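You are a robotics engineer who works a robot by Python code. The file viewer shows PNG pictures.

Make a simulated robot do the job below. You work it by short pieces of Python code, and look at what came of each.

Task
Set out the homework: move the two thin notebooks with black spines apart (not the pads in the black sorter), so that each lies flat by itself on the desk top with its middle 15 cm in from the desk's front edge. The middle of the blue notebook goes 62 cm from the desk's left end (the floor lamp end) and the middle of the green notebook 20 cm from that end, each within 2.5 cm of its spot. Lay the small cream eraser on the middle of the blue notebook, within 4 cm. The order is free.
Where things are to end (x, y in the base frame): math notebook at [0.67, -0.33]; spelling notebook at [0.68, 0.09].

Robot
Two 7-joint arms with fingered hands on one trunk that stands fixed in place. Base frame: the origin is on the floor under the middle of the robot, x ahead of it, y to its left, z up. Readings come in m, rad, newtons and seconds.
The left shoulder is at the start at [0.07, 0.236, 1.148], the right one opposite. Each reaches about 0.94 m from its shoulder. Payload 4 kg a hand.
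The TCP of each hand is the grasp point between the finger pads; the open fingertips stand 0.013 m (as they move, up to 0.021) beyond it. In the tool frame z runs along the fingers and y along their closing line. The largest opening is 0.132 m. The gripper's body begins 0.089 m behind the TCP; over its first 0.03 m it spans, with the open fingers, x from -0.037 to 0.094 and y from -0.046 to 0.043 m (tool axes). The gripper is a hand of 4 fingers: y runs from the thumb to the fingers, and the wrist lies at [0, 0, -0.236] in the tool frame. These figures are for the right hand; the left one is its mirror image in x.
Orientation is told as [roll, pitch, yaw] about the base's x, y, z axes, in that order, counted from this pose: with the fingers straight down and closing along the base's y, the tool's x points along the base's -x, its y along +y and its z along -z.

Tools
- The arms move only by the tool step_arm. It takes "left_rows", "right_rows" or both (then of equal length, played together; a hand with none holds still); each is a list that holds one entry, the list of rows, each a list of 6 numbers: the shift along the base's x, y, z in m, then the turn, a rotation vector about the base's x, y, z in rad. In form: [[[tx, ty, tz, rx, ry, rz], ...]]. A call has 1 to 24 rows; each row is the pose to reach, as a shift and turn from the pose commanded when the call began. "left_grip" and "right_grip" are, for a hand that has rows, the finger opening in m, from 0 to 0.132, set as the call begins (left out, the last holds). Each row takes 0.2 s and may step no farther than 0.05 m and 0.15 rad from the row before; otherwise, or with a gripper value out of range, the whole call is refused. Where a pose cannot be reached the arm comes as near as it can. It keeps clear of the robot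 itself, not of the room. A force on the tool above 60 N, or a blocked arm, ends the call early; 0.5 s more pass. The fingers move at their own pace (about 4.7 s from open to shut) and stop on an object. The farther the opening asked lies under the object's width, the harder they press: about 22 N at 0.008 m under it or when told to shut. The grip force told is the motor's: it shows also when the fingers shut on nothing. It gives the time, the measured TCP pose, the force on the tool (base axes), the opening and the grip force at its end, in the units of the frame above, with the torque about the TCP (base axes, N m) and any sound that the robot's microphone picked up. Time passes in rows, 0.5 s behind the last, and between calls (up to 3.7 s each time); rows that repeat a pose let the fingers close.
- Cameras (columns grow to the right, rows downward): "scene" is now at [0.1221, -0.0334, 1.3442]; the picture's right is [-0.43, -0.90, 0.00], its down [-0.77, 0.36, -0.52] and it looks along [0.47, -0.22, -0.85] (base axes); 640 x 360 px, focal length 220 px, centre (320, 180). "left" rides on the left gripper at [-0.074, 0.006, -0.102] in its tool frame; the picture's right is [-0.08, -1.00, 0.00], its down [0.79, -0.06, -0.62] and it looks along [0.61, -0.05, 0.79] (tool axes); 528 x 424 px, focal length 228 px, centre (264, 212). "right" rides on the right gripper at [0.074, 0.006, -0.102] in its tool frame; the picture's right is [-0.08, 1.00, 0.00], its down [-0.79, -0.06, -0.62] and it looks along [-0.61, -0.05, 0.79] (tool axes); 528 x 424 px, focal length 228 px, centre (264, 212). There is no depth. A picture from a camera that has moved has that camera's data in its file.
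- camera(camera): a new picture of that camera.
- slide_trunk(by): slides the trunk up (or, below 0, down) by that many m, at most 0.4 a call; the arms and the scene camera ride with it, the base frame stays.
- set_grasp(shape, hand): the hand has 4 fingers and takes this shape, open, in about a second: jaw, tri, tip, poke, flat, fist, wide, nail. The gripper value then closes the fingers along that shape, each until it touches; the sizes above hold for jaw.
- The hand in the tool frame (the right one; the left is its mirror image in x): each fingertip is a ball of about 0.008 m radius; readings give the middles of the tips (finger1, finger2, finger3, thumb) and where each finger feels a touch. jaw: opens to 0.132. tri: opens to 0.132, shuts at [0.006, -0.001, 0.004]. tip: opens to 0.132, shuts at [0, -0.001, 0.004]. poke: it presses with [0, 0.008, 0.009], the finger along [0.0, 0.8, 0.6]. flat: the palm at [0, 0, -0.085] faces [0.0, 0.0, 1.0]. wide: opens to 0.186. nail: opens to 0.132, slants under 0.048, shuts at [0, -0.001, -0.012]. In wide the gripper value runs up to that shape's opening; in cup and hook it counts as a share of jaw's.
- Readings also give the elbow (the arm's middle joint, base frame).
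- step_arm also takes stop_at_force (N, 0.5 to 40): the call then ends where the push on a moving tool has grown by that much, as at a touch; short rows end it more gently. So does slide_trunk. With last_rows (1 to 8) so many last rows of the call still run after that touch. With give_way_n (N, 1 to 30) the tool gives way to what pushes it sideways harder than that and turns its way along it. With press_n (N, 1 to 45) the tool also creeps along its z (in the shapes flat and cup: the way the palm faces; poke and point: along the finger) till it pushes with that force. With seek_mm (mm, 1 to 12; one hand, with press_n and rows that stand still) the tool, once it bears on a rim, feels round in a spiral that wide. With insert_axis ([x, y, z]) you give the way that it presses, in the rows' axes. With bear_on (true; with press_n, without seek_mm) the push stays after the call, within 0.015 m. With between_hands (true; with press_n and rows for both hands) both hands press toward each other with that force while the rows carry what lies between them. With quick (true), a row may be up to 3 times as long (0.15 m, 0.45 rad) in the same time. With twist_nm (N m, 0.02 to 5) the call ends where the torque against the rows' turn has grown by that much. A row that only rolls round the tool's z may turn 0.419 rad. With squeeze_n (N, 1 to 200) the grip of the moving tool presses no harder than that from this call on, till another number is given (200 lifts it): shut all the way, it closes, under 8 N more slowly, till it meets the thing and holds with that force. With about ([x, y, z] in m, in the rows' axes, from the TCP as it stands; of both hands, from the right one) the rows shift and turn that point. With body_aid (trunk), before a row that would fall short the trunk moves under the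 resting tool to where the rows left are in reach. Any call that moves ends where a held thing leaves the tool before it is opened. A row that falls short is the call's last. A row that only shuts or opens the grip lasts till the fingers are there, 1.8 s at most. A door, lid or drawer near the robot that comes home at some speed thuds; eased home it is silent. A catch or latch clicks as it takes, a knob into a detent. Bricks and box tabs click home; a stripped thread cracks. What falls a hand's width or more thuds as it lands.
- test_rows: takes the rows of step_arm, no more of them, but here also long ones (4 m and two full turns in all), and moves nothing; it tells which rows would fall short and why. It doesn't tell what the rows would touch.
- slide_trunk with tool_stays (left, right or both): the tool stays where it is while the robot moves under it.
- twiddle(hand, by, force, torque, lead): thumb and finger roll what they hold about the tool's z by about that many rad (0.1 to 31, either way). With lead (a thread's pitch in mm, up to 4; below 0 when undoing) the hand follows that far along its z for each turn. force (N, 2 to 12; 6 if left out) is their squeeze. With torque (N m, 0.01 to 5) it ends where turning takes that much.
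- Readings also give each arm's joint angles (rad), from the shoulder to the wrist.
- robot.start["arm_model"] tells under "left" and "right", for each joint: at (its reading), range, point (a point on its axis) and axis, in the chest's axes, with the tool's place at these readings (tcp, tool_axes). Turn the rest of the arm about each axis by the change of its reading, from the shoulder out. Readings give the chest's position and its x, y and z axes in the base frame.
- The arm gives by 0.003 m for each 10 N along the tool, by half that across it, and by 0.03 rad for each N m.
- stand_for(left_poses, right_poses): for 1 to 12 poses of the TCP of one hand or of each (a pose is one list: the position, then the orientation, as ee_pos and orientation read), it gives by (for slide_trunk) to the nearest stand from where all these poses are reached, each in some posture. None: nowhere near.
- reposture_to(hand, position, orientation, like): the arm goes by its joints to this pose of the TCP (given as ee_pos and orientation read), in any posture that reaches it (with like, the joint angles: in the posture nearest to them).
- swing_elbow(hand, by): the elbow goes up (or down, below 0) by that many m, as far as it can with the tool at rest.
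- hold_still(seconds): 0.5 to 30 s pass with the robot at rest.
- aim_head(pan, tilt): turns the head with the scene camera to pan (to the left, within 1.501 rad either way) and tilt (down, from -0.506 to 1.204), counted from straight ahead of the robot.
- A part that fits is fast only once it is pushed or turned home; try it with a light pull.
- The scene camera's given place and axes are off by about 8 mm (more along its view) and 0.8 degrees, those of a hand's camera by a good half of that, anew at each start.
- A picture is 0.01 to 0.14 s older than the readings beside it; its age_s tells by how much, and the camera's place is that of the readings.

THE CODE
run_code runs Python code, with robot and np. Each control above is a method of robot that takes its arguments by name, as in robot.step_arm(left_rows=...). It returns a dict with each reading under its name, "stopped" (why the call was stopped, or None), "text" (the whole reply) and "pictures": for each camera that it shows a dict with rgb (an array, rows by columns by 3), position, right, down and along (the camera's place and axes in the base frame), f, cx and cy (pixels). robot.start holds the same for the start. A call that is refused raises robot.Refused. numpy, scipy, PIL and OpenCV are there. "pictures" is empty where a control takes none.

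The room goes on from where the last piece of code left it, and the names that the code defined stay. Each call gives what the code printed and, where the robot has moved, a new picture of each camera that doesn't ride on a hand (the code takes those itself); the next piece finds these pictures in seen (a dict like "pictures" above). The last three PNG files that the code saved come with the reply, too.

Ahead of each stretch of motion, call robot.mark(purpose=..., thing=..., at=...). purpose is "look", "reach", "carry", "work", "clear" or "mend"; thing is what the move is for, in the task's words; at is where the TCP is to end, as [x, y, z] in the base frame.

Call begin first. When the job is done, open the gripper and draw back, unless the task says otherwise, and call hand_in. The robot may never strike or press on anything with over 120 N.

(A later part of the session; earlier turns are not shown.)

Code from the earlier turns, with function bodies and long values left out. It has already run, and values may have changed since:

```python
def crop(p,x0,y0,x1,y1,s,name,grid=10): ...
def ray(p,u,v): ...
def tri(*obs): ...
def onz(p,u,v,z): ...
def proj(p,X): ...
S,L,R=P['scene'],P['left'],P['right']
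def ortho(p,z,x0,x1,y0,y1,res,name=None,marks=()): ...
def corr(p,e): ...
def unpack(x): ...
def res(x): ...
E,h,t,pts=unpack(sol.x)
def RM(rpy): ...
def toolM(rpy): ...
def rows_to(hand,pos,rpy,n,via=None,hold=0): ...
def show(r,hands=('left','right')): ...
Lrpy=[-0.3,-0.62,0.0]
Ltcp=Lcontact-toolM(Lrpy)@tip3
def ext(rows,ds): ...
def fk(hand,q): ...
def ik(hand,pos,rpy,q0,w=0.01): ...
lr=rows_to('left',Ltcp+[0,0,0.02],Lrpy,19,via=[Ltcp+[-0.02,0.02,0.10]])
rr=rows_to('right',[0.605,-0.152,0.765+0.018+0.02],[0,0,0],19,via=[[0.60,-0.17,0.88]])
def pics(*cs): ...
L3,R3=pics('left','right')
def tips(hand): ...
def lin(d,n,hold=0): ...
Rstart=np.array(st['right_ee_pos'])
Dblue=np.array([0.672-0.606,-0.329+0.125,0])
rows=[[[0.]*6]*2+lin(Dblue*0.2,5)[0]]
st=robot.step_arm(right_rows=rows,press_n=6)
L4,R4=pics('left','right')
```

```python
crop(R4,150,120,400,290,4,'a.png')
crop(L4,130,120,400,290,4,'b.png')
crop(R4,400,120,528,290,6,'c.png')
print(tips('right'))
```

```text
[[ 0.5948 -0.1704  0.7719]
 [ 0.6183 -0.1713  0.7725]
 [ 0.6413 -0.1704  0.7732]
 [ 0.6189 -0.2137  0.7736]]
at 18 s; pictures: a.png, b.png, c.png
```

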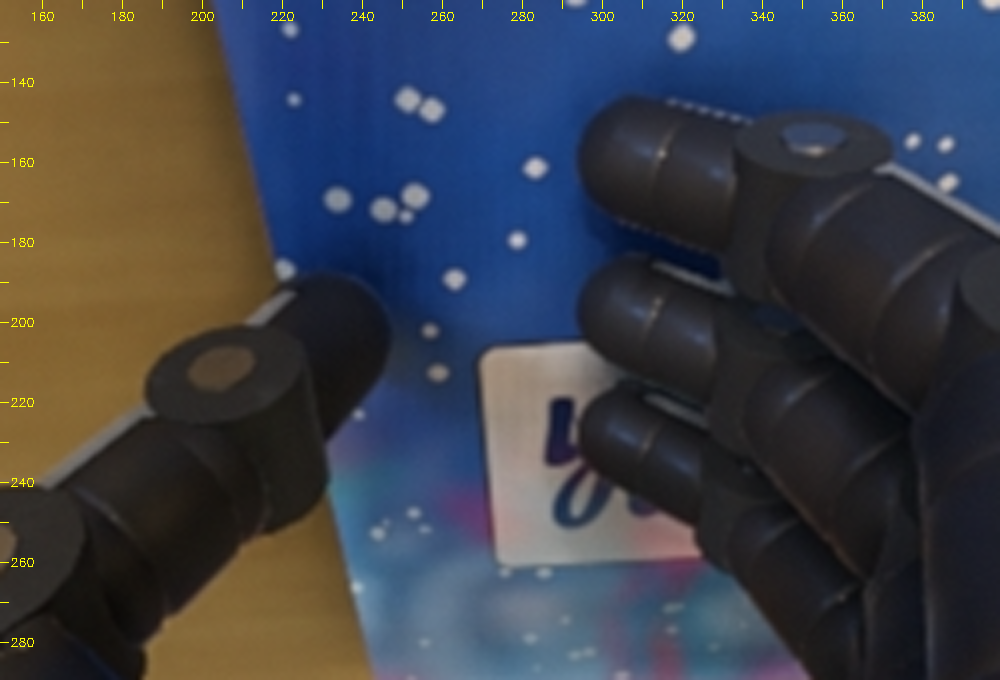

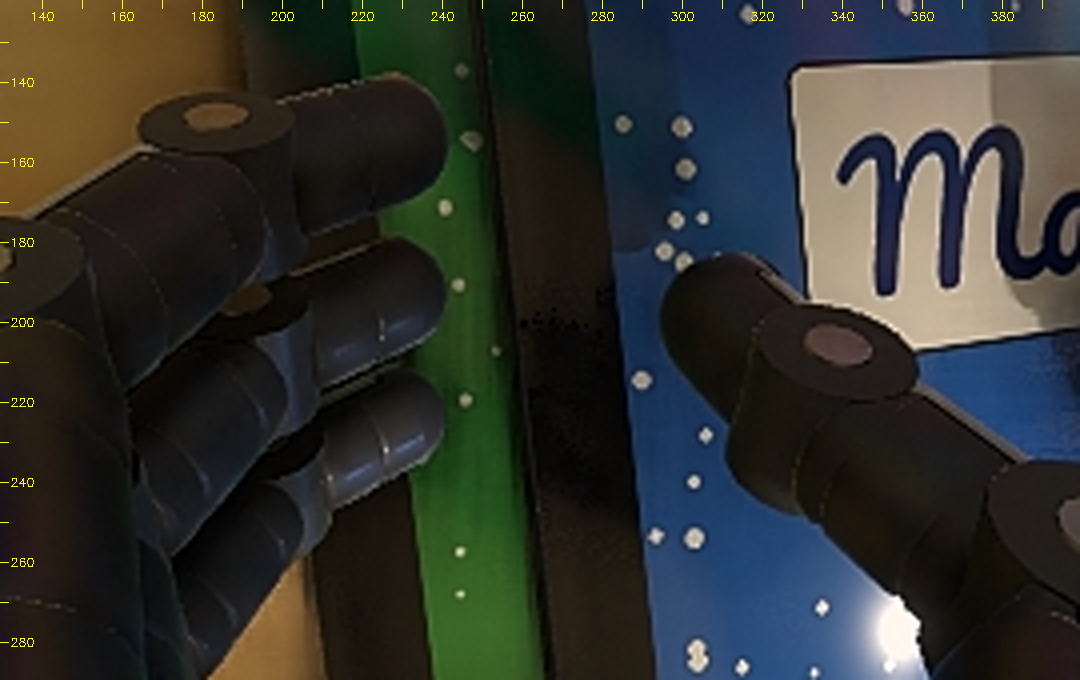

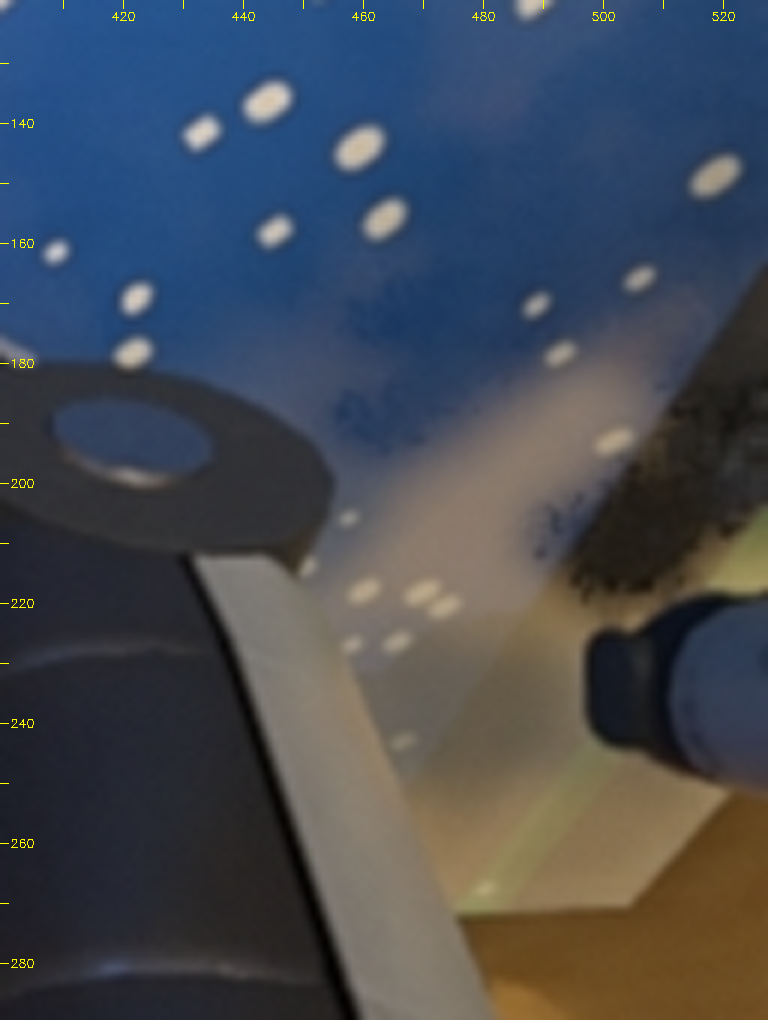

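```python
def toolpt(u,v,x):
    c=dict(position=np.array([0.074,0.006,-0.102]),right=np.array([-0.076,0.997,0]),down=np.array([-0.785,-0.06,-0.617]),along=np.array([-0.615,-0.047,0.787]),f=228,cx=264,cy=212)
    o,d=ray(corr(c,E[2]),u+.5,v+.5);return o+d*(x-o[0])/d[0]
print('narrow: tip',toolpt(311,160,0.0237),'DIP',toolpt(353,154,0.033),'PIP',toolpt(423,193,0.0345))
print('thumb: tip',toolpt(231,204,0),'DIP',toolpt(204,211,0.0108),'PIP',toolpt(141,259,0.012))
print('open: tip',toolpt(418,152,0.0236),'DIP',toolpt(445,154,0.033),'PIP',toolpt(476,201,0.0345))
print('thumb: tip',toolpt(141,211,0),'DIP',toolpt(124,219,0.0108),'PIP',toolpt(117,269,0.012))
crop(S,160,110,260,175,10,'a.png')
crop(L4,330,130,528,300,5,'b.png')
crop(R3,460,170,528,260,10,'c.png')
```

```text
narrow: tip [ 0.0237  0.0249 -0.0007] DIP [ 0.033   0.0376 -0.0173] PIP [ 0.0345  0.0467 -0.0475]
thumb: tip [ 0.     -0.017   0.0016] DIP [ 0.0108 -0.0253 -0.0176] PIP [ 0.012  -0.0421 -0.0453]
open: tip [ 0.0236  0.0734 -0.0004] DIP [ 0.033   0.068  -0.0228] PIP [ 0.0345  0.057  -0.0524]
thumb: tip [ 0.     -0.0672  0.0006] DIP [ 0.0108 -0.0617 -0.0197] PIP [ 0.012  -0.0489 -0.0493]
at 18 s; pictures: a.png, b.png, c.png
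```

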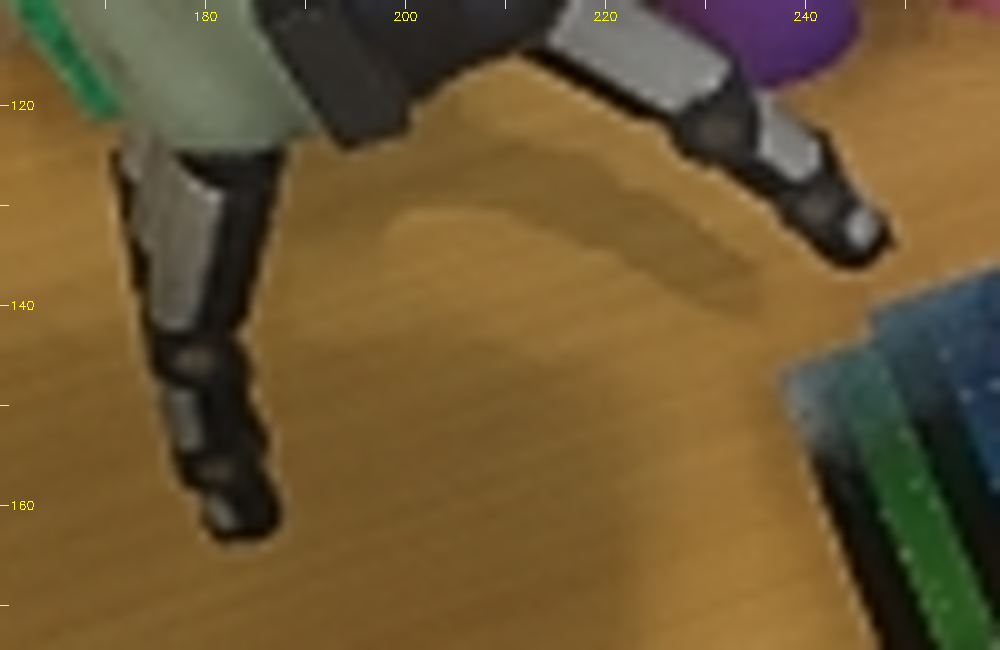

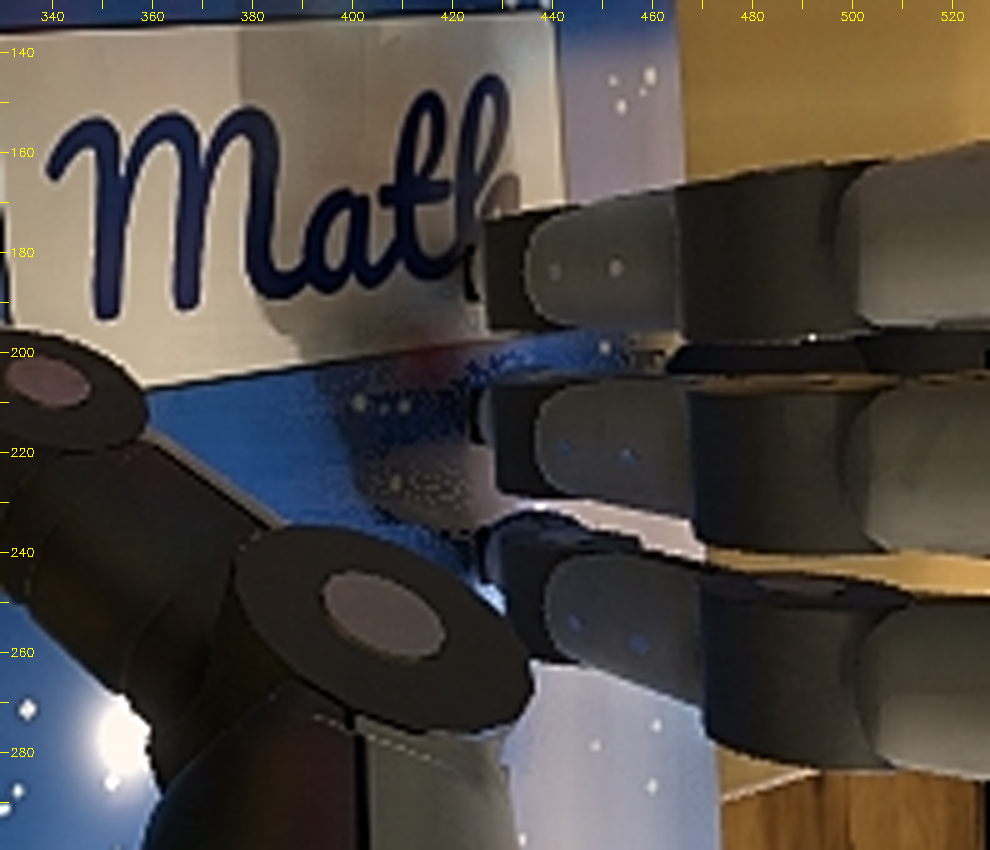

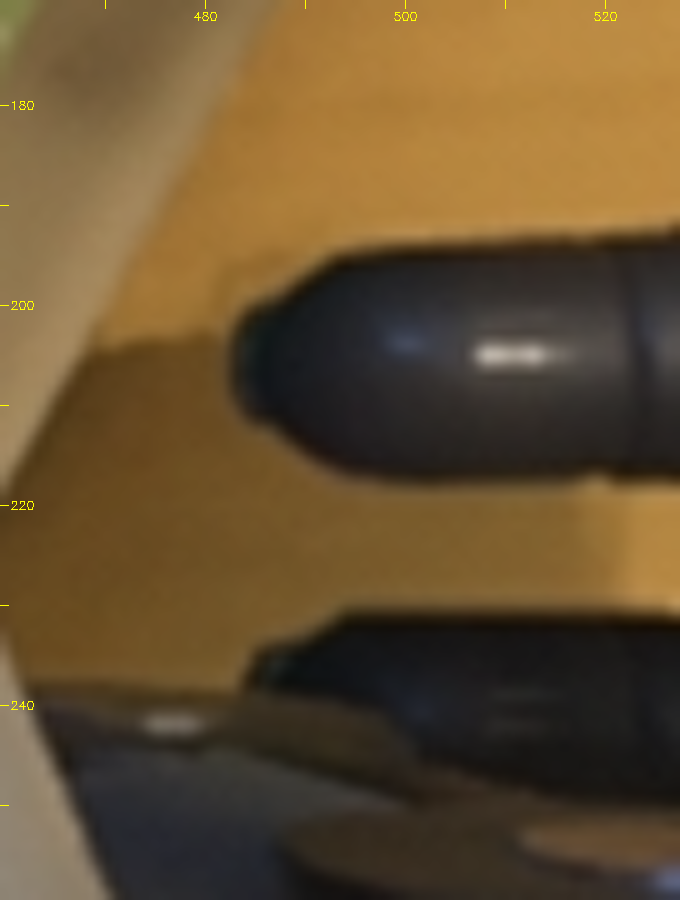

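```python
Rrpy=[0,0,np.pi/2]
p0=np.array(st['right_ee_pos'])
rr=rows_to('right',[0.612,-0.138,0.80],Rrpy,15,via=[p0+[0,0,0.05],[0.615,-0.18,0.815]])
rr=[[[0,0,0.008,0,0,0]]+[[a[0],a[1],max(a[2],0.012),*a[3:]] for a in rr[0]]]
t_=robot.test_rows(right_rows=[rr[0]+[list(np.array(rr[0][-1])+np.r_[d,0,0,0]) for d in [(0,0,-0.036),(0.066,-0.204,-0.046)]]])['text'];print(t_)
if 'short' not in t_:
    robot.mark(purpose="mend",thing="blue notebook",at=[0.612,-0.138,0.765])
    st=robot.step_arm(right_rows=rr,right_grip=0.132)
    st=robot.set_grasp(shape='wide',hand='right')
    show(st);print(tips('right'))
    L5,R5=pics('left','right')
    crop(L5,0,0,528,424,2,'a.png',20)
```

```text
every row is in reach
right fingertips at the last pose, as now bent (base frame): [[0.657, -0.368, 0.745], [0.658, -0.345, 0.746], [0.657, -0.322, 0.746], [0.7, -0.345, 0.747]]
t 22.7 stopped None
   left_ee_pos [0.6435, -0.0314, 0.7857]
   left_orientation [-0.298, -0.622, -0.003]
   left_contact_force [0.5, -2.5, 4.3]
   left_still pressing with 6
   left_ft_torque [0.08, 0.03, 0.0]
   left_opening 0.0307
   left_grip_force 0.1
   left_shape jaw
   left_fingertips [[-0.0231, 0.0229, 0.005], [0.0003, 0.0224, 0.005], [0.0234, 0.0233, 0.0051], [-0.0001, -0.025, 0.0026]]
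   left_touch [None, None, [0.0272, 0.0219, 0.0143], None]
   left_joint angles [1.644, 0.298, -2.056, 1.663, -0.625, -0.478, -1.998]
   left_elbow [0.4104, 0.3151, 1.1571]
   right_ee_pos [0.6128, -0.1407, 0.797]
   right_orientation [0.001, -0.001, 1.57]
   right_contact_force [-0.5, -0.4, 0.3]
   right_ft_torque [-0.04, -0.01, -0.02]
   right_opening 0.1849
   right_grip_force 0.0
   right_shape wide
   right_fingertips [[0.0231, 0.1005, -0.0121], [0.0002, 0.1007, -0.0122], [-0.0225, 0.1016, -0.0126], [-0.0005, -0.1012, -0.0156]]
   right_joint angles [1.827, 0.293, -2.197, 1.37, -1.07, 0.344, -0.483]
   right_elbow [0.4019, -0.3114, 1.2164]
[[ 0.5123 -0.1637  0.8092]
 [ 0.5121 -0.1408  0.8093]
 [ 0.5112 -0.1181  0.8097]
 [ 0.714  -0.1403  0.8125]]
at 23 s; pictures: scene, a.png
```

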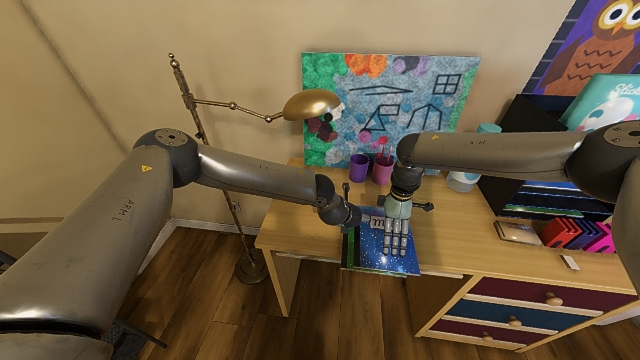

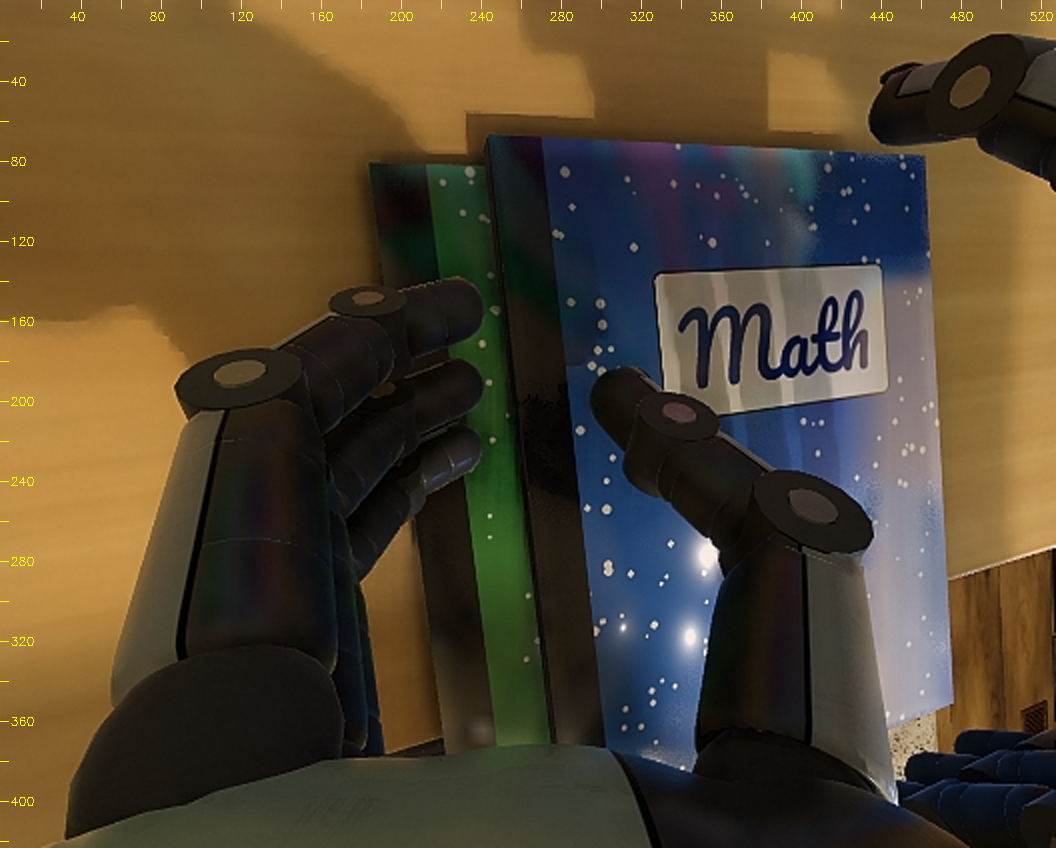

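```python
rows=[[[0.003*min(1,i/6),0.003*min(1,i/6),-0.045*i/10,0,0.011*min(1,i/5),0] for i in range(1,11)]]
st=robot.step_arm(right_rows=rows,right_grip=0.174,stop_at_force=2.5)
show(st,['right']);print(tips('right'))
Rstart=np.array(st['right_ee_pos'])
if st['stopped'] and tips('right')[:,2].min()<0.775:
    robot.mark(purpose="carry",thing="blue notebook",at=[float(v) for v in Rstart+Dblue+[0,0,-0.009]])
    rows=[[[0.]*6]*2+lin(Dblue*0.15,4)[0]]
    st=robot.step_arm(right_rows=rows,press_n=9)
    show(st);print(tips('right'))
    L6,R6=pics('left','right')
    ortho(corr(L6,E[1]),0.763,0.45,0.85,-0.35,0.15,0.0005,'a.png')
```

```text
t 25.2 stopped stopped in row 10 (right hand): the force on the tool changed by as much as was asked; the commanded pose now lies on the row's line, as far along as the tool got
   right_ee_pos [0.6148, -0.1376, 0.7623]
   right_orientation [0.009, -0.003, 1.572]
   right_contact_force [0.5, -0.8, 0.7]
   right_ft_torque [0.0, 0.0, 0.03]
   right_opening 0.1744
   right_grip_force 0.0
   right_shape wide
   right_fingertips [[0.0226, 0.0941, -0.0081], [0.0003, 0.0959, -0.0084], [-0.023, 0.0954, -0.0092], [-0.0001, -0.0971, -0.0113]]
   right_touch [[0.0236, 0.0944, -0.0012], None, None, [0.0004, -0.0968, -0.0026]]
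   right_joint angles [1.754, 0.264, -2.211, 1.3, -1.037, 0.328, -0.503]
   right_elbow [0.4114, -0.2991, 1.1918]
   right joints allow a turn about the tool's z of [3.665, -2.618]
[[ 0.5208 -0.1603  0.7712]
 [ 0.519  -0.138   0.7716]
 [ 0.5195 -0.1147  0.7724]
 [ 0.712  -0.1374  0.7727]]
t 26.9 stopped None
   left_ee_pos [0.6432, -0.0314, 0.786]
   left_orientation [-0.301, -0.622, 0.0]
   left_contact_force [0.8, -0.4, 5.2]
   left_still pressing with 6
   left_ft_torque [0.06, 0.04, -0.05]
   left_opening 0.0303
   left_grip_force 0.1
   left_shape jaw
   left_fingertips [[-0.0231, 0.0229, 0.005], [0.0003, 0.0224, 0.005], [0.0234, 0.0233, 0.0051], [-0.0001, -0.025, 0.0026]]
   left_touch [None, None, [0.028, 0.022, 0.0142], None]
   left_joint angles [1.642, 0.297, -2.056, 1.66, -0.623, -0.478, -2.0]
   left_elbow [0.4104, 0.3151, 1.1571]
   right_ee_pos [0.6262, -0.1658, 0.7602]
   right_orientation [0.012, -0.006, 1.571]
   right_contact_force [-0.1, 2.2, 7.6]
   right_ft_torque [-0.01, -0.01, -0.01]
   right_opening 0.1769
   right_grip_force 6.6
   right_shape wide
   right_fingertips [[0.0234, 0.0961, -0.0091], [0.0002, 0.096, -0.0093], [-0.023, 0.0954, -0.0092], [-0.0002, -0.0967, -0.012]]
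   right_touch [[0.023, 0.0975, -0.0019], [0.0004, 0.0962, -0.0014], [-0.0237, 0.0959, -0.0022], [-0.0002, -0.0972, -0.0039]]
   right_joint angles [1.751, 0.297, -2.236, 1.26, -1.026, 0.351, -0.569]
   right_elbow [0.4091, -0.3124, 1.1894]
   right joints allow a turn about the tool's z of [3.84, -2.618]
[[ 0.5302 -0.1893  0.7703]
 [ 0.5303 -0.1661  0.7706]
 [ 0.5309 -0.1429  0.7707]
 [ 0.723  -0.1656  0.771 ]]
at 27 s; pictures: scene, a.png
```

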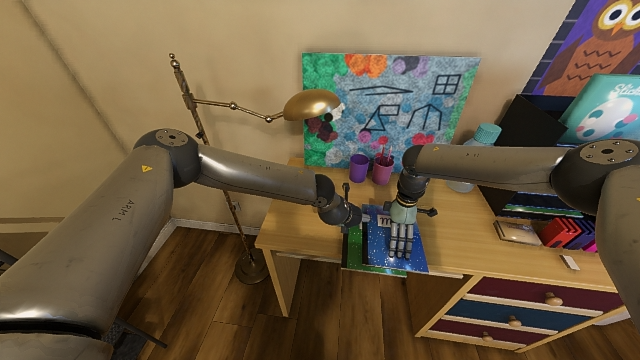

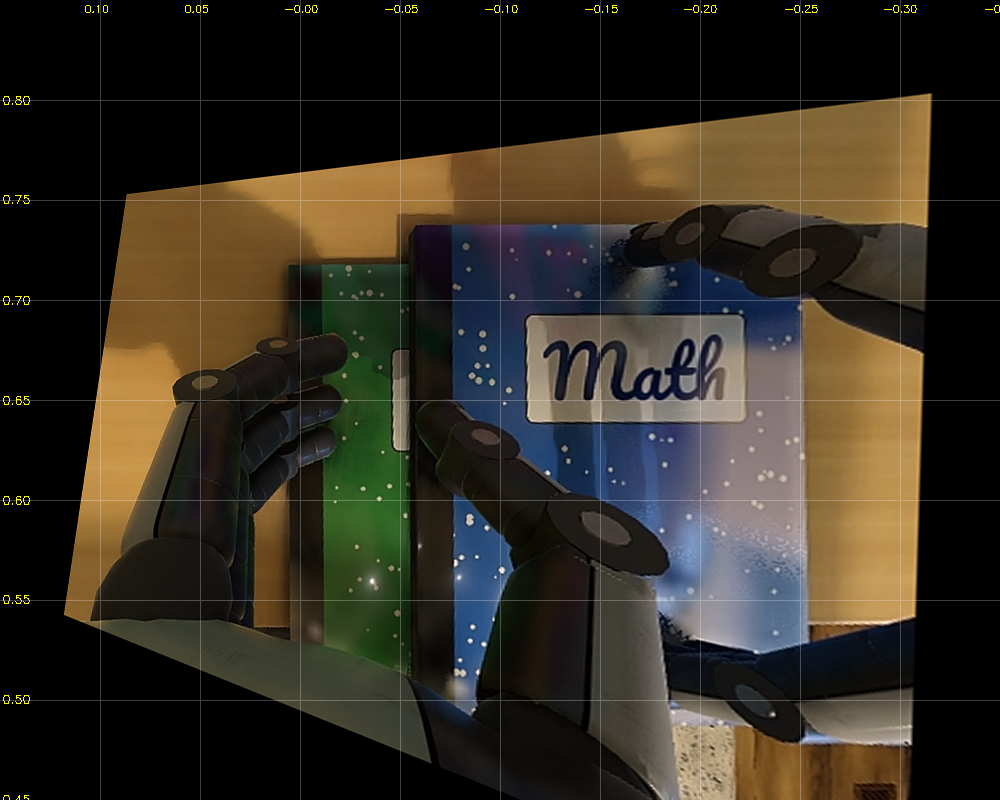

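```python
st=robot.step_arm(right_rows=lin([0.057,-0.178,0],24),press_n=9)
show(st);print(tips('right'))
L7,R7,S7=pics('left','right','scene')
M_=[(0.67,-0.33),(0.68,0.09)]
ortho(corr(L7,E[1]),0.754,0.45,0.9,-0.5,0.35,0.0007,'a.png',M_)
ortho(corr(R7,E[2]),0.754,0.45,0.9,-0.5,0.35,0.0007,'b.png',M_)
ortho(corr(S7,E[0]),0.754,0.45,0.9,-0.5,0.35,0.0007,'c.png',M_)
```

```text
t 29.8 stopped stopped in row 12 (right hand): the held thing left the tool; the commanded pose is now the measured one
   left_ee_pos [0.6432, -0.0316, 0.7861]
   left_orientation [-0.299, -0.621, -0.003]
   left_contact_force [-0.3, 0.0, 7.9]
   left_still pressing with 6
   left_ft_torque [0.14, 0.09, 0.01]
   left_opening 0.0301
   left_grip_force 0.0
   left_shape jaw
   left_fingertips [[-0.0231, 0.0229, 0.005], [0.0003, 0.0224, 0.005], [0.0234, 0.0233, 0.0051], [-0.0001, -0.025, 0.0026]]
   left_touch [None, None, [0.0283, 0.0218, 0.0153], None]
   left_joint angles [1.644, 0.297, -2.054, 1.662, -0.627, -0.478, -1.997]
   left_elbow [0.4104, 0.3151, 1.1571]
   right_ee_pos [0.6473, -0.2467, 0.7531]
   right_orientation [0.024, -0.007, 1.571]
   right_contact_force [-0.2, -0.9, 1.4]
   right_ft_torque [0.07, 0.15, 0.08]
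   right_opening 0.1748
   right_grip_force 0.1
   right_shape wide
   right_fingertips [[0.0235, 0.0937, -0.008], [-0.0001, 0.095, -0.0082], [-0.0231, 0.0949, -0.0078], [0.0002, -0.0955, -0.0117]]
   right_touch [None, None, [-0.0232, 0.0955, -0.002], None]
   right_joint angles [1.735, 0.363, -2.307, 1.122, -1.011, 0.438, -0.75]
   right_elbow [0.4015, -0.3345, 1.1813]
   right joints allow a turn about the tool's z of [4.014, -2.443]
[[ 0.5538 -0.2703  0.7632]
 [ 0.5525 -0.2467  0.7636]
 [ 0.5526 -0.2237  0.7633]
 [ 0.7431 -0.2469  0.7625]]
at 30 s; pictures: scene, a.png, b.png, c.png
```

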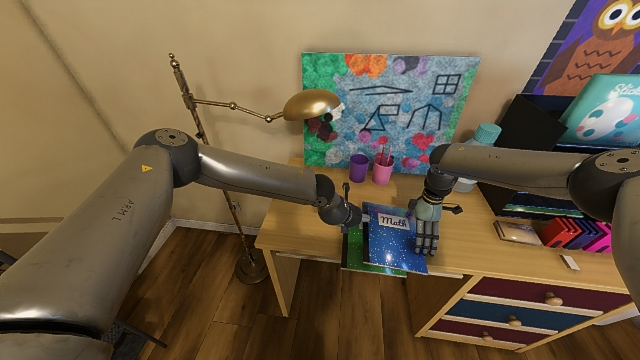

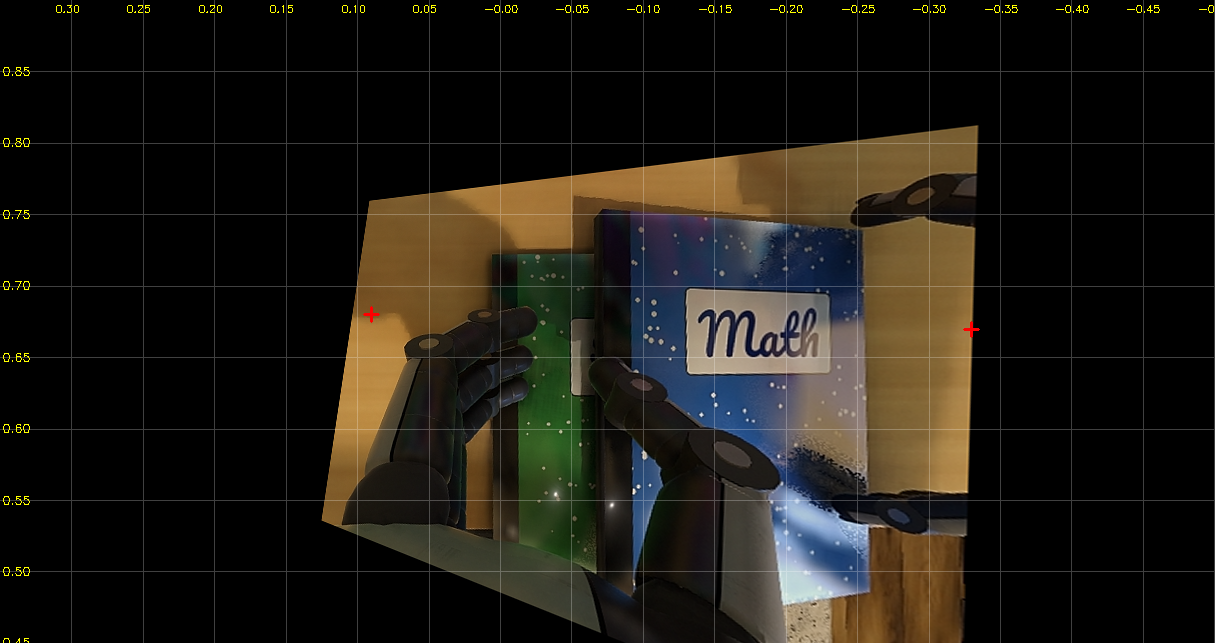

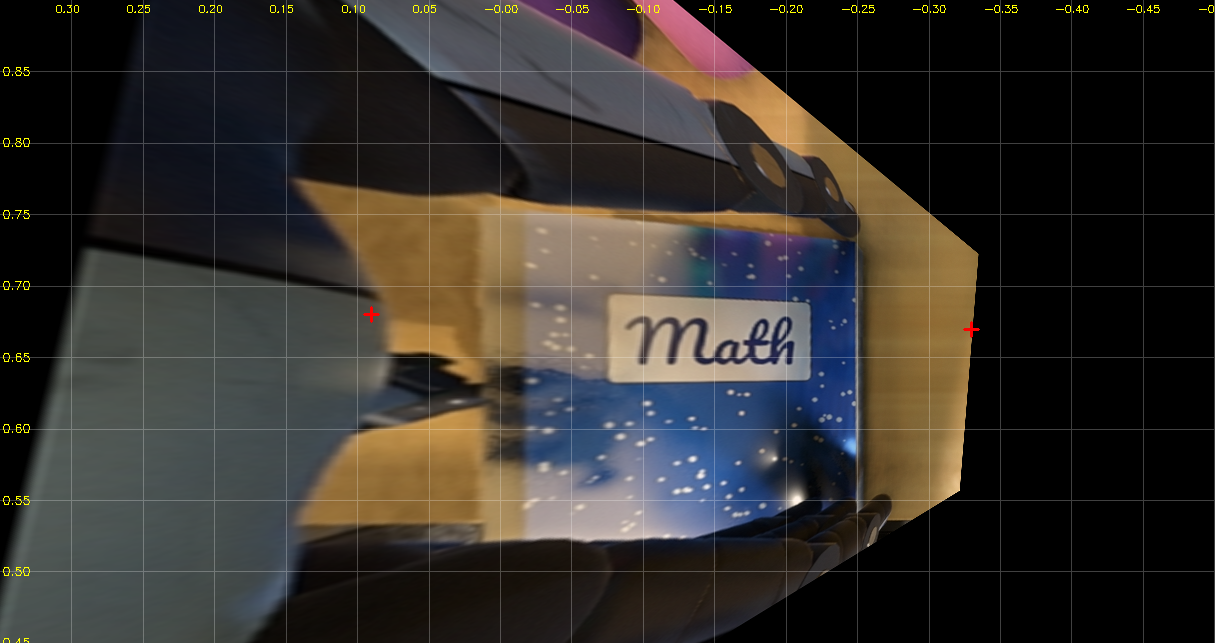

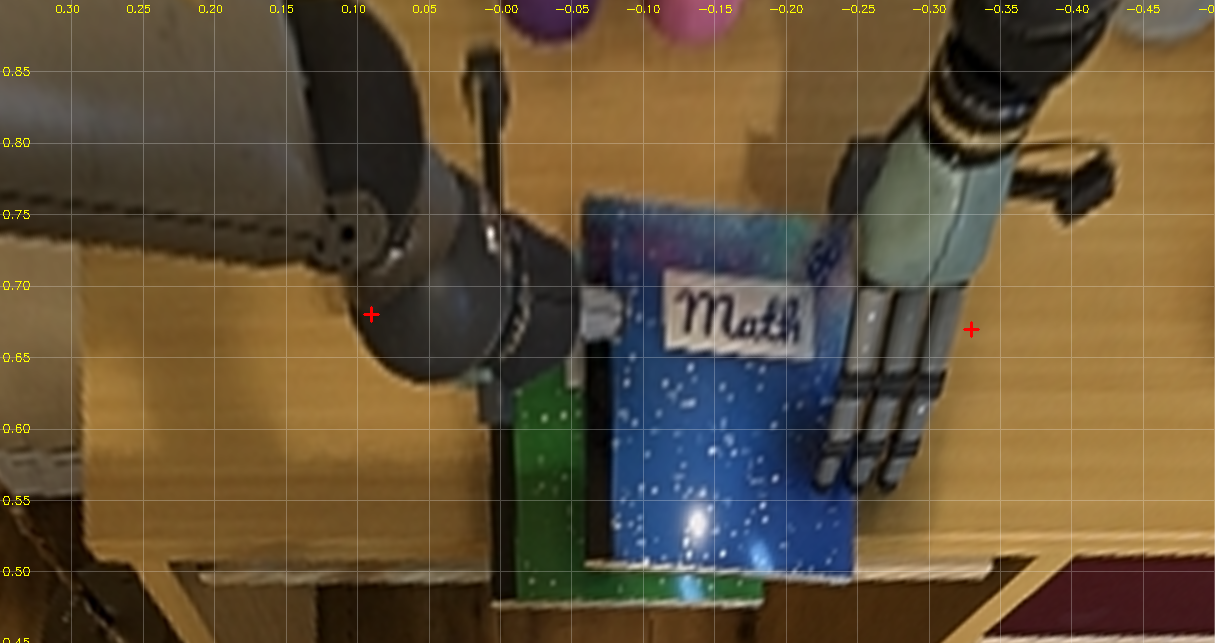

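```python
p0=np.array(st['right_ee_pos'])
robot.mark(purpose="mend",thing="blue notebook",at=[0.619,-0.122,0.762])
goal=np.array([0.619,-0.122,0.771])
d=goal-p0
rv=(RM([-0.008,0.003,np.pi/2])*RM(st['right_orientation']).inv()).as_rotvec()
rows=[[0,0,0.004,0,0,0],[0,0,0.009,0,0,0],[0,0.001,0.016,0,0,0]]
for s,z in zip([0.06,0.18,0.35,0.55,0.74,0.89,0.97,1.0],[0.024,0.03,0.033,0.033,0.031,0.027,0.022,d[2]]):
    rows.append([float(v) for v in np.r_[d[0]*s,d[1]*s,z,rv*s]])
st=robot.step_arm(right_rows=[rows])
show(st);print(tips('right'))
L8,R8=pics('left','right')
ortho(corr(L8,E[1]),0.763,0.45,0.85,-0.35,0.15,0.0005,'a.png',tips('right'))
```

```text
t 32.5 stopped None
   left_ee_pos [0.6434, -0.0314, 0.7858]
   left_orientation [-0.299, -0.621, -0.003]
   left_contact_force [0.6, -0.2, 6.3]
   left_still pressing with 6
   left_ft_torque [0.07, 0.07, -0.01]
   left_opening 0.03
   left_grip_force 0.0
   left_shape jaw
   left_fingertips [[-0.0231, 0.0229, 0.005], [0.0003, 0.0224, 0.005], [0.0234, 0.0233, 0.0051], [-0.0013, -0.0237, 0.0033]]
   left_touch [None, None, [0.0275, 0.0222, 0.014], None]
   left_joint angles [1.642, 0.298, -2.056, 1.662, -0.625, -0.478, -2.0]
   left_elbow [0.4104, 0.3151, 1.1571]
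   right_ee_pos [0.6217, -0.1204, 0.7713]
   right_orientation [-0.009, -0.002, 1.568]
   right_contact_force [-0.4, 0.1, -0.1]
   right_ft_torque [-0.04, -0.03, 0.02]
   right_opening 0.1746
   right_grip_force 0.2
   right_shape wide
   right_fingertips [[0.0235, 0.0937, -0.008], [-0.0001, 0.095, -0.0082], [-0.0231, 0.0949, -0.0078], [0.0002, -0.0955, -0.0117]]
   right_joint angles [1.693, 0.26, -2.061, 1.244, -1.161, 0.243, -0.557]
   right_elbow [0.4101, -0.2963, 1.1744]
   right joints allow a turn about the tool's z of [3.665, -2.618]
[[ 0.5279 -0.1437  0.7784]
 [ 0.5266 -0.12    0.7786]
 [ 0.5268 -0.097   0.7783]
 [ 0.7171 -0.1209  0.7839]]
at 32 s; pictures: scene, a.png
```

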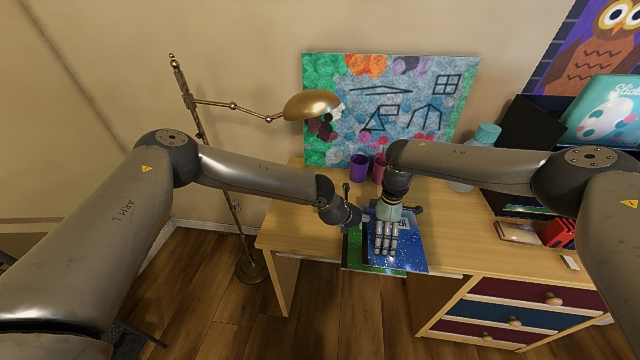

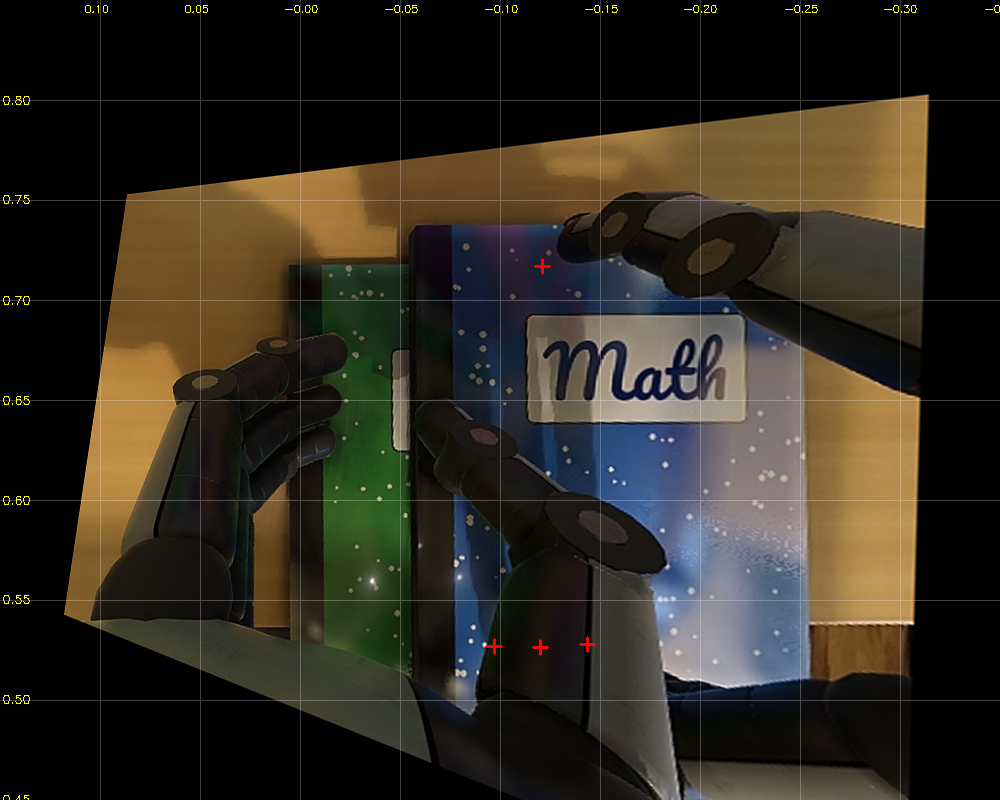

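```python
robot.mark(purpose="carry",thing="blue notebook",at=[0.679,-0.298,0.752])
D=np.array([0.057,-0.178,0])
rows=[[0,0,-0.0025*i,0,0.007*i,0] for i in (1,2,3)]
b=np.array(rows[-1]);rows+=[list(b)]*5
rows+=[list(b+np.r_[D*0.30*i/10,0,0,0]) for i in range(1,11)]
rows=[[float(v) for v in a] for a in rows]
st=robot.step_arm(right_rows=[rows],press_n=12,bear_on=True)
print(st['text']);print(tips('right'))
L9,R9=pics('left','right')
ortho(corr(L9,E[1]),0.763,0.45,0.85,-0.35,0.15,0.0005,'a.png',tips('right'))
```

```text
clock: 36.6
left_ee_pos: [0.6431, -0.0316, 0.786]
left_orientation: [-0.303, -0.625, 0.0]
left_contact_force: [0.9, -1.4, 6.4]
left_still pressing with: 6
left_ft_torque: [0.05, 0.03, -0.01]
left_opening: 0.0301
left_grip_force: 0.1
left_shape: jaw
left_fingertips: [[-0.0231, 0.0229, 0.005], [0.0003, 0.0224, 0.005], [0.0234, 0.0233, 0.0051], [-0.0013, -0.0237, 0.0033]]
left_touch: [-, -, [0.0273, 0.0229, 0.0141], -]
left_joint angles: [1.641, 0.297, -2.056, 1.658, -0.62, -0.478, -2.002]
left_elbow: [0.4084, 0.3101, 1.1565]
right_ee_pos: [0.64, -0.172, 0.7598]
right_orientation: [0.01, 0.001, 1.565]
right_contact_force: [-0.9, 3.6, 12.5]
right_still pressing with: 12
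right_ft_torque: [-0.03, 0.4, -0.04]
right_opening: 0.1736
right_grip_force: 0.0
right_shape: wide
right_fingertips: [[0.0235, 0.0937, -0.008], [-0.0001, 0.095, -0.0082], [-0.0231, 0.0949, -0.0078], [0.0001, -0.0969, -0.0109]]
right_touch: [[0.023, 0.0935, -0.0022], [0.0008, 0.0945, -0.0026], [-0.0228, 0.0952, -0.0019], [-0.0002, -0.0973, -0.0046]]
right_joint angles: [1.672, 0.297, -2.108, 1.134, -1.148, 0.3, -0.691]
right_elbow: [0.4069, -0.3123, 1.1645]
right joints allow a turn about the tool's z of: [3.84, -2.618]
trunk travel left (down, up): [-0.627, 0.313]
chest position: [0.003, -0.0003, 1.1561]
chest axes: [[1.0, -0.0001, -0.0024], [0.0001, 1.0, -0.0003], [0.0024, 0.0003, 1.0]]
head pan, tilt: [0.15, 0.723]
[[ 0.5463 -0.1949  0.7688]
 [ 0.5451 -0.1713  0.7689]
 [ 0.5453 -0.1483  0.7685]
 [ 0.737  -0.1727  0.7697]]
at 37 s; pictures: scene, a.png
```

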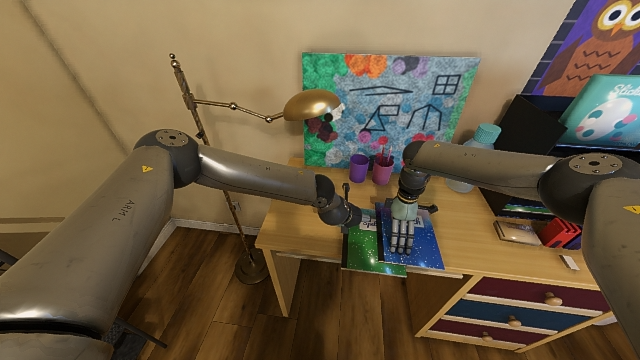

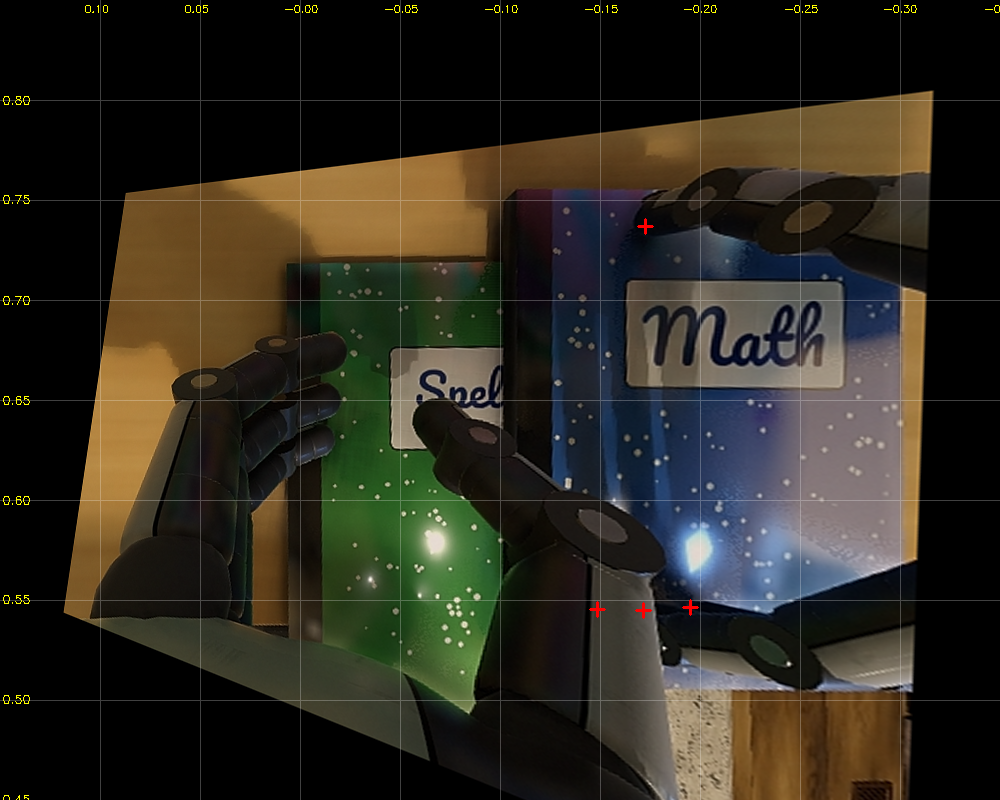

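```python
rows=[[[0.]*6]*4+lin([0.0275,-0.086,-0.002],17)[0]]
st=robot.step_arm(right_rows=rows,press_n=12,bear_on=True)
show(st,['right']);print(tips('right'))
L9,R9,S9=pics('left','right','scene')
ortho(corr(L9,E[1]),0.754,0.45,0.85,-0.35,0.15,0.0005,'a.png',tips('right'))
ortho(corr(R9,E[2]),0.754,0.45,0.85,-0.5,0.0,0.0005,'b.png',tips('right'))
```

```text
t 41.3 stopped None
   right_ee_pos [0.6663, -0.2593, 0.7518]
   right_orientation [0.004, 0.002, 1.566]
   right_contact_force [-1.9, 1.8, 3.9]
   right_still pressing with 12
   right_ft_torque [-0.02, 0.04, 0.03]
   right_opening 0.1728
   right_grip_force 0.0
   right_shape wide
   right_fingertips [[0.0232, 0.0954, -0.0083], [0.0005, 0.0935, -0.0079], [-0.0231, 0.0949, -0.0078], [-0.0005, -0.0959, -0.0103]]
   right_touch [None, [-0.0007, 0.0944, -0.0012], [-0.0228, 0.0948, -0.0009], [-0.0004, -0.096, -0.0023]]
   right_joint angles [1.656, 0.365, -2.185, 0.979, -1.115, 0.38, -0.89]
   right_elbow [0.403, -0.3387, 1.1583]
   right joints allow a turn about the tool's z of [4.189, -2.269]
[[ 0.5708 -0.282   0.7605]
 [ 0.5728 -0.2593  0.7601]
 [ 0.5715 -0.2357  0.7599]
 [ 0.7622 -0.2592  0.7617]]
at 41 s; pictures: scene, a.png, b.png
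```

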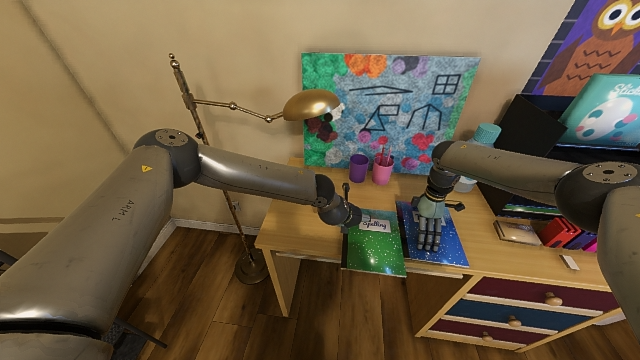

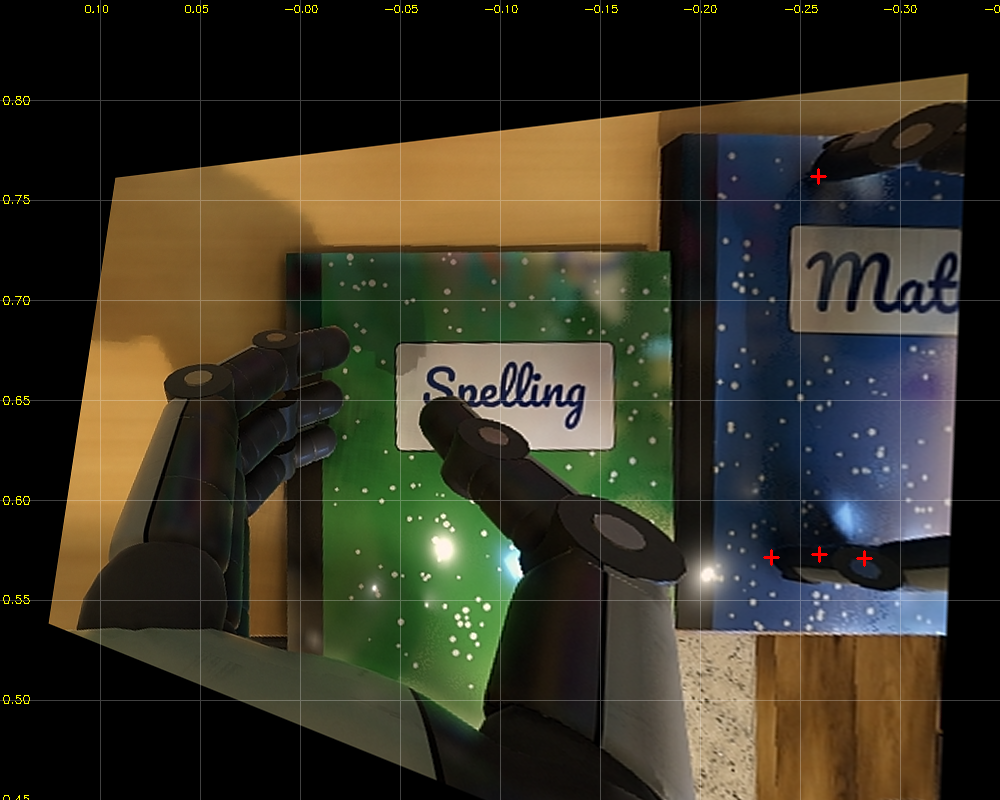

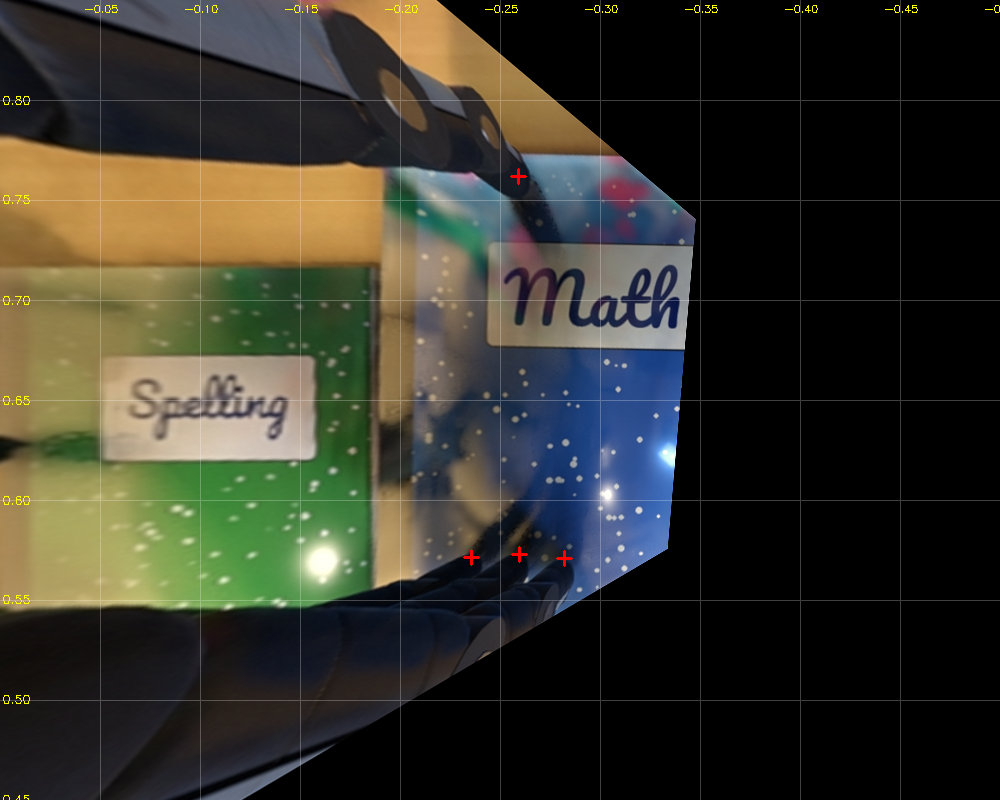

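```python
rows=[[[0.]*6]*4+lin([0.020,-0.047,0],10)[0]]
st=robot.step_arm(right_rows=rows,press_n=12)
show(st);print(tips('right'))
L10,R10,S10=pics('left','right','scene')
ortho(corr(L10,E[1]),0.7525,0.45,0.85,-0.35,0.15,0.0005,'a.png',tips('right'))
ortho(corr(R10,E[2]),0.7525,0.45,0.85,-0.5,0.0,0.0005,'b.png',tips('right'))
ortho(corr(S10,E[0]),0.7525,0.45,0.9,-0.5,0.35,0.0007,'c.png',M_)
```

```text
t 44.6 stopped None
   left_ee_pos [0.643, -0.0312, 0.7858]
   left_orientation [-0.302, -0.624, -0.001]
   left_contact_force [0.4, -1.3, 4.8]
   left_still pressing with 6
   left_ft_torque [0.04, 0.0, 0.04]
   left_opening 0.0303
   left_grip_force 0.0
   left_shape jaw
   left_fingertips [[-0.0231, 0.0229, 0.005], [0.0003, 0.0224, 0.005], [0.0234, 0.0233, 0.0051], [-0.0013, -0.0237, 0.0033]]
   left_touch [None, None, [0.028, 0.0222, 0.0139], None]
   left_joint angles [1.641, 0.297, -2.056, 1.658, -0.62, -0.478, -2.002]
   left_elbow [0.4062, 0.3124, 1.1582]
   right_ee_pos [0.6866, -0.3041, 0.7512]
   right_orientation [0.01, 0.002, 1.566]
   right_contact_force [-1.7, 4.7, 12.9]
   right_ft_torque [0.01, 0.29, -0.07]
   right_opening 0.1746
   right_grip_force 0.0
   right_shape wide
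   right_fingertips [[0.0234, 0.0958, -0.0087], [0.0009, 0.0949, -0.0084], [-0.0236, 0.094, -0.0075], [0.0004, -0.0963, -0.011]]
   right_touch [[0.023, 0.0942, -0.0017], [0.0003, 0.0954, -0.0022], [-0.0229, 0.0946, -0.0022], [0.0001, -0.0968, -0.0043]]
   right_joint angles [1.62, 0.323, -2.269, 0.757, -1.103, 0.515, -1.025]
   right_elbow [0.4121, -0.3224, 1.147]
   right joints allow a turn about the tool's z of [4.712, -2.094]
[[ 0.5908 -0.327   0.7609]
 [ 0.5918 -0.3045  0.7606]
 [ 0.5928 -0.28    0.7596]
 [ 0.783  -0.3049  0.7612]]
at 45 s; pictures: scene, a.png, b.png, c.png
```

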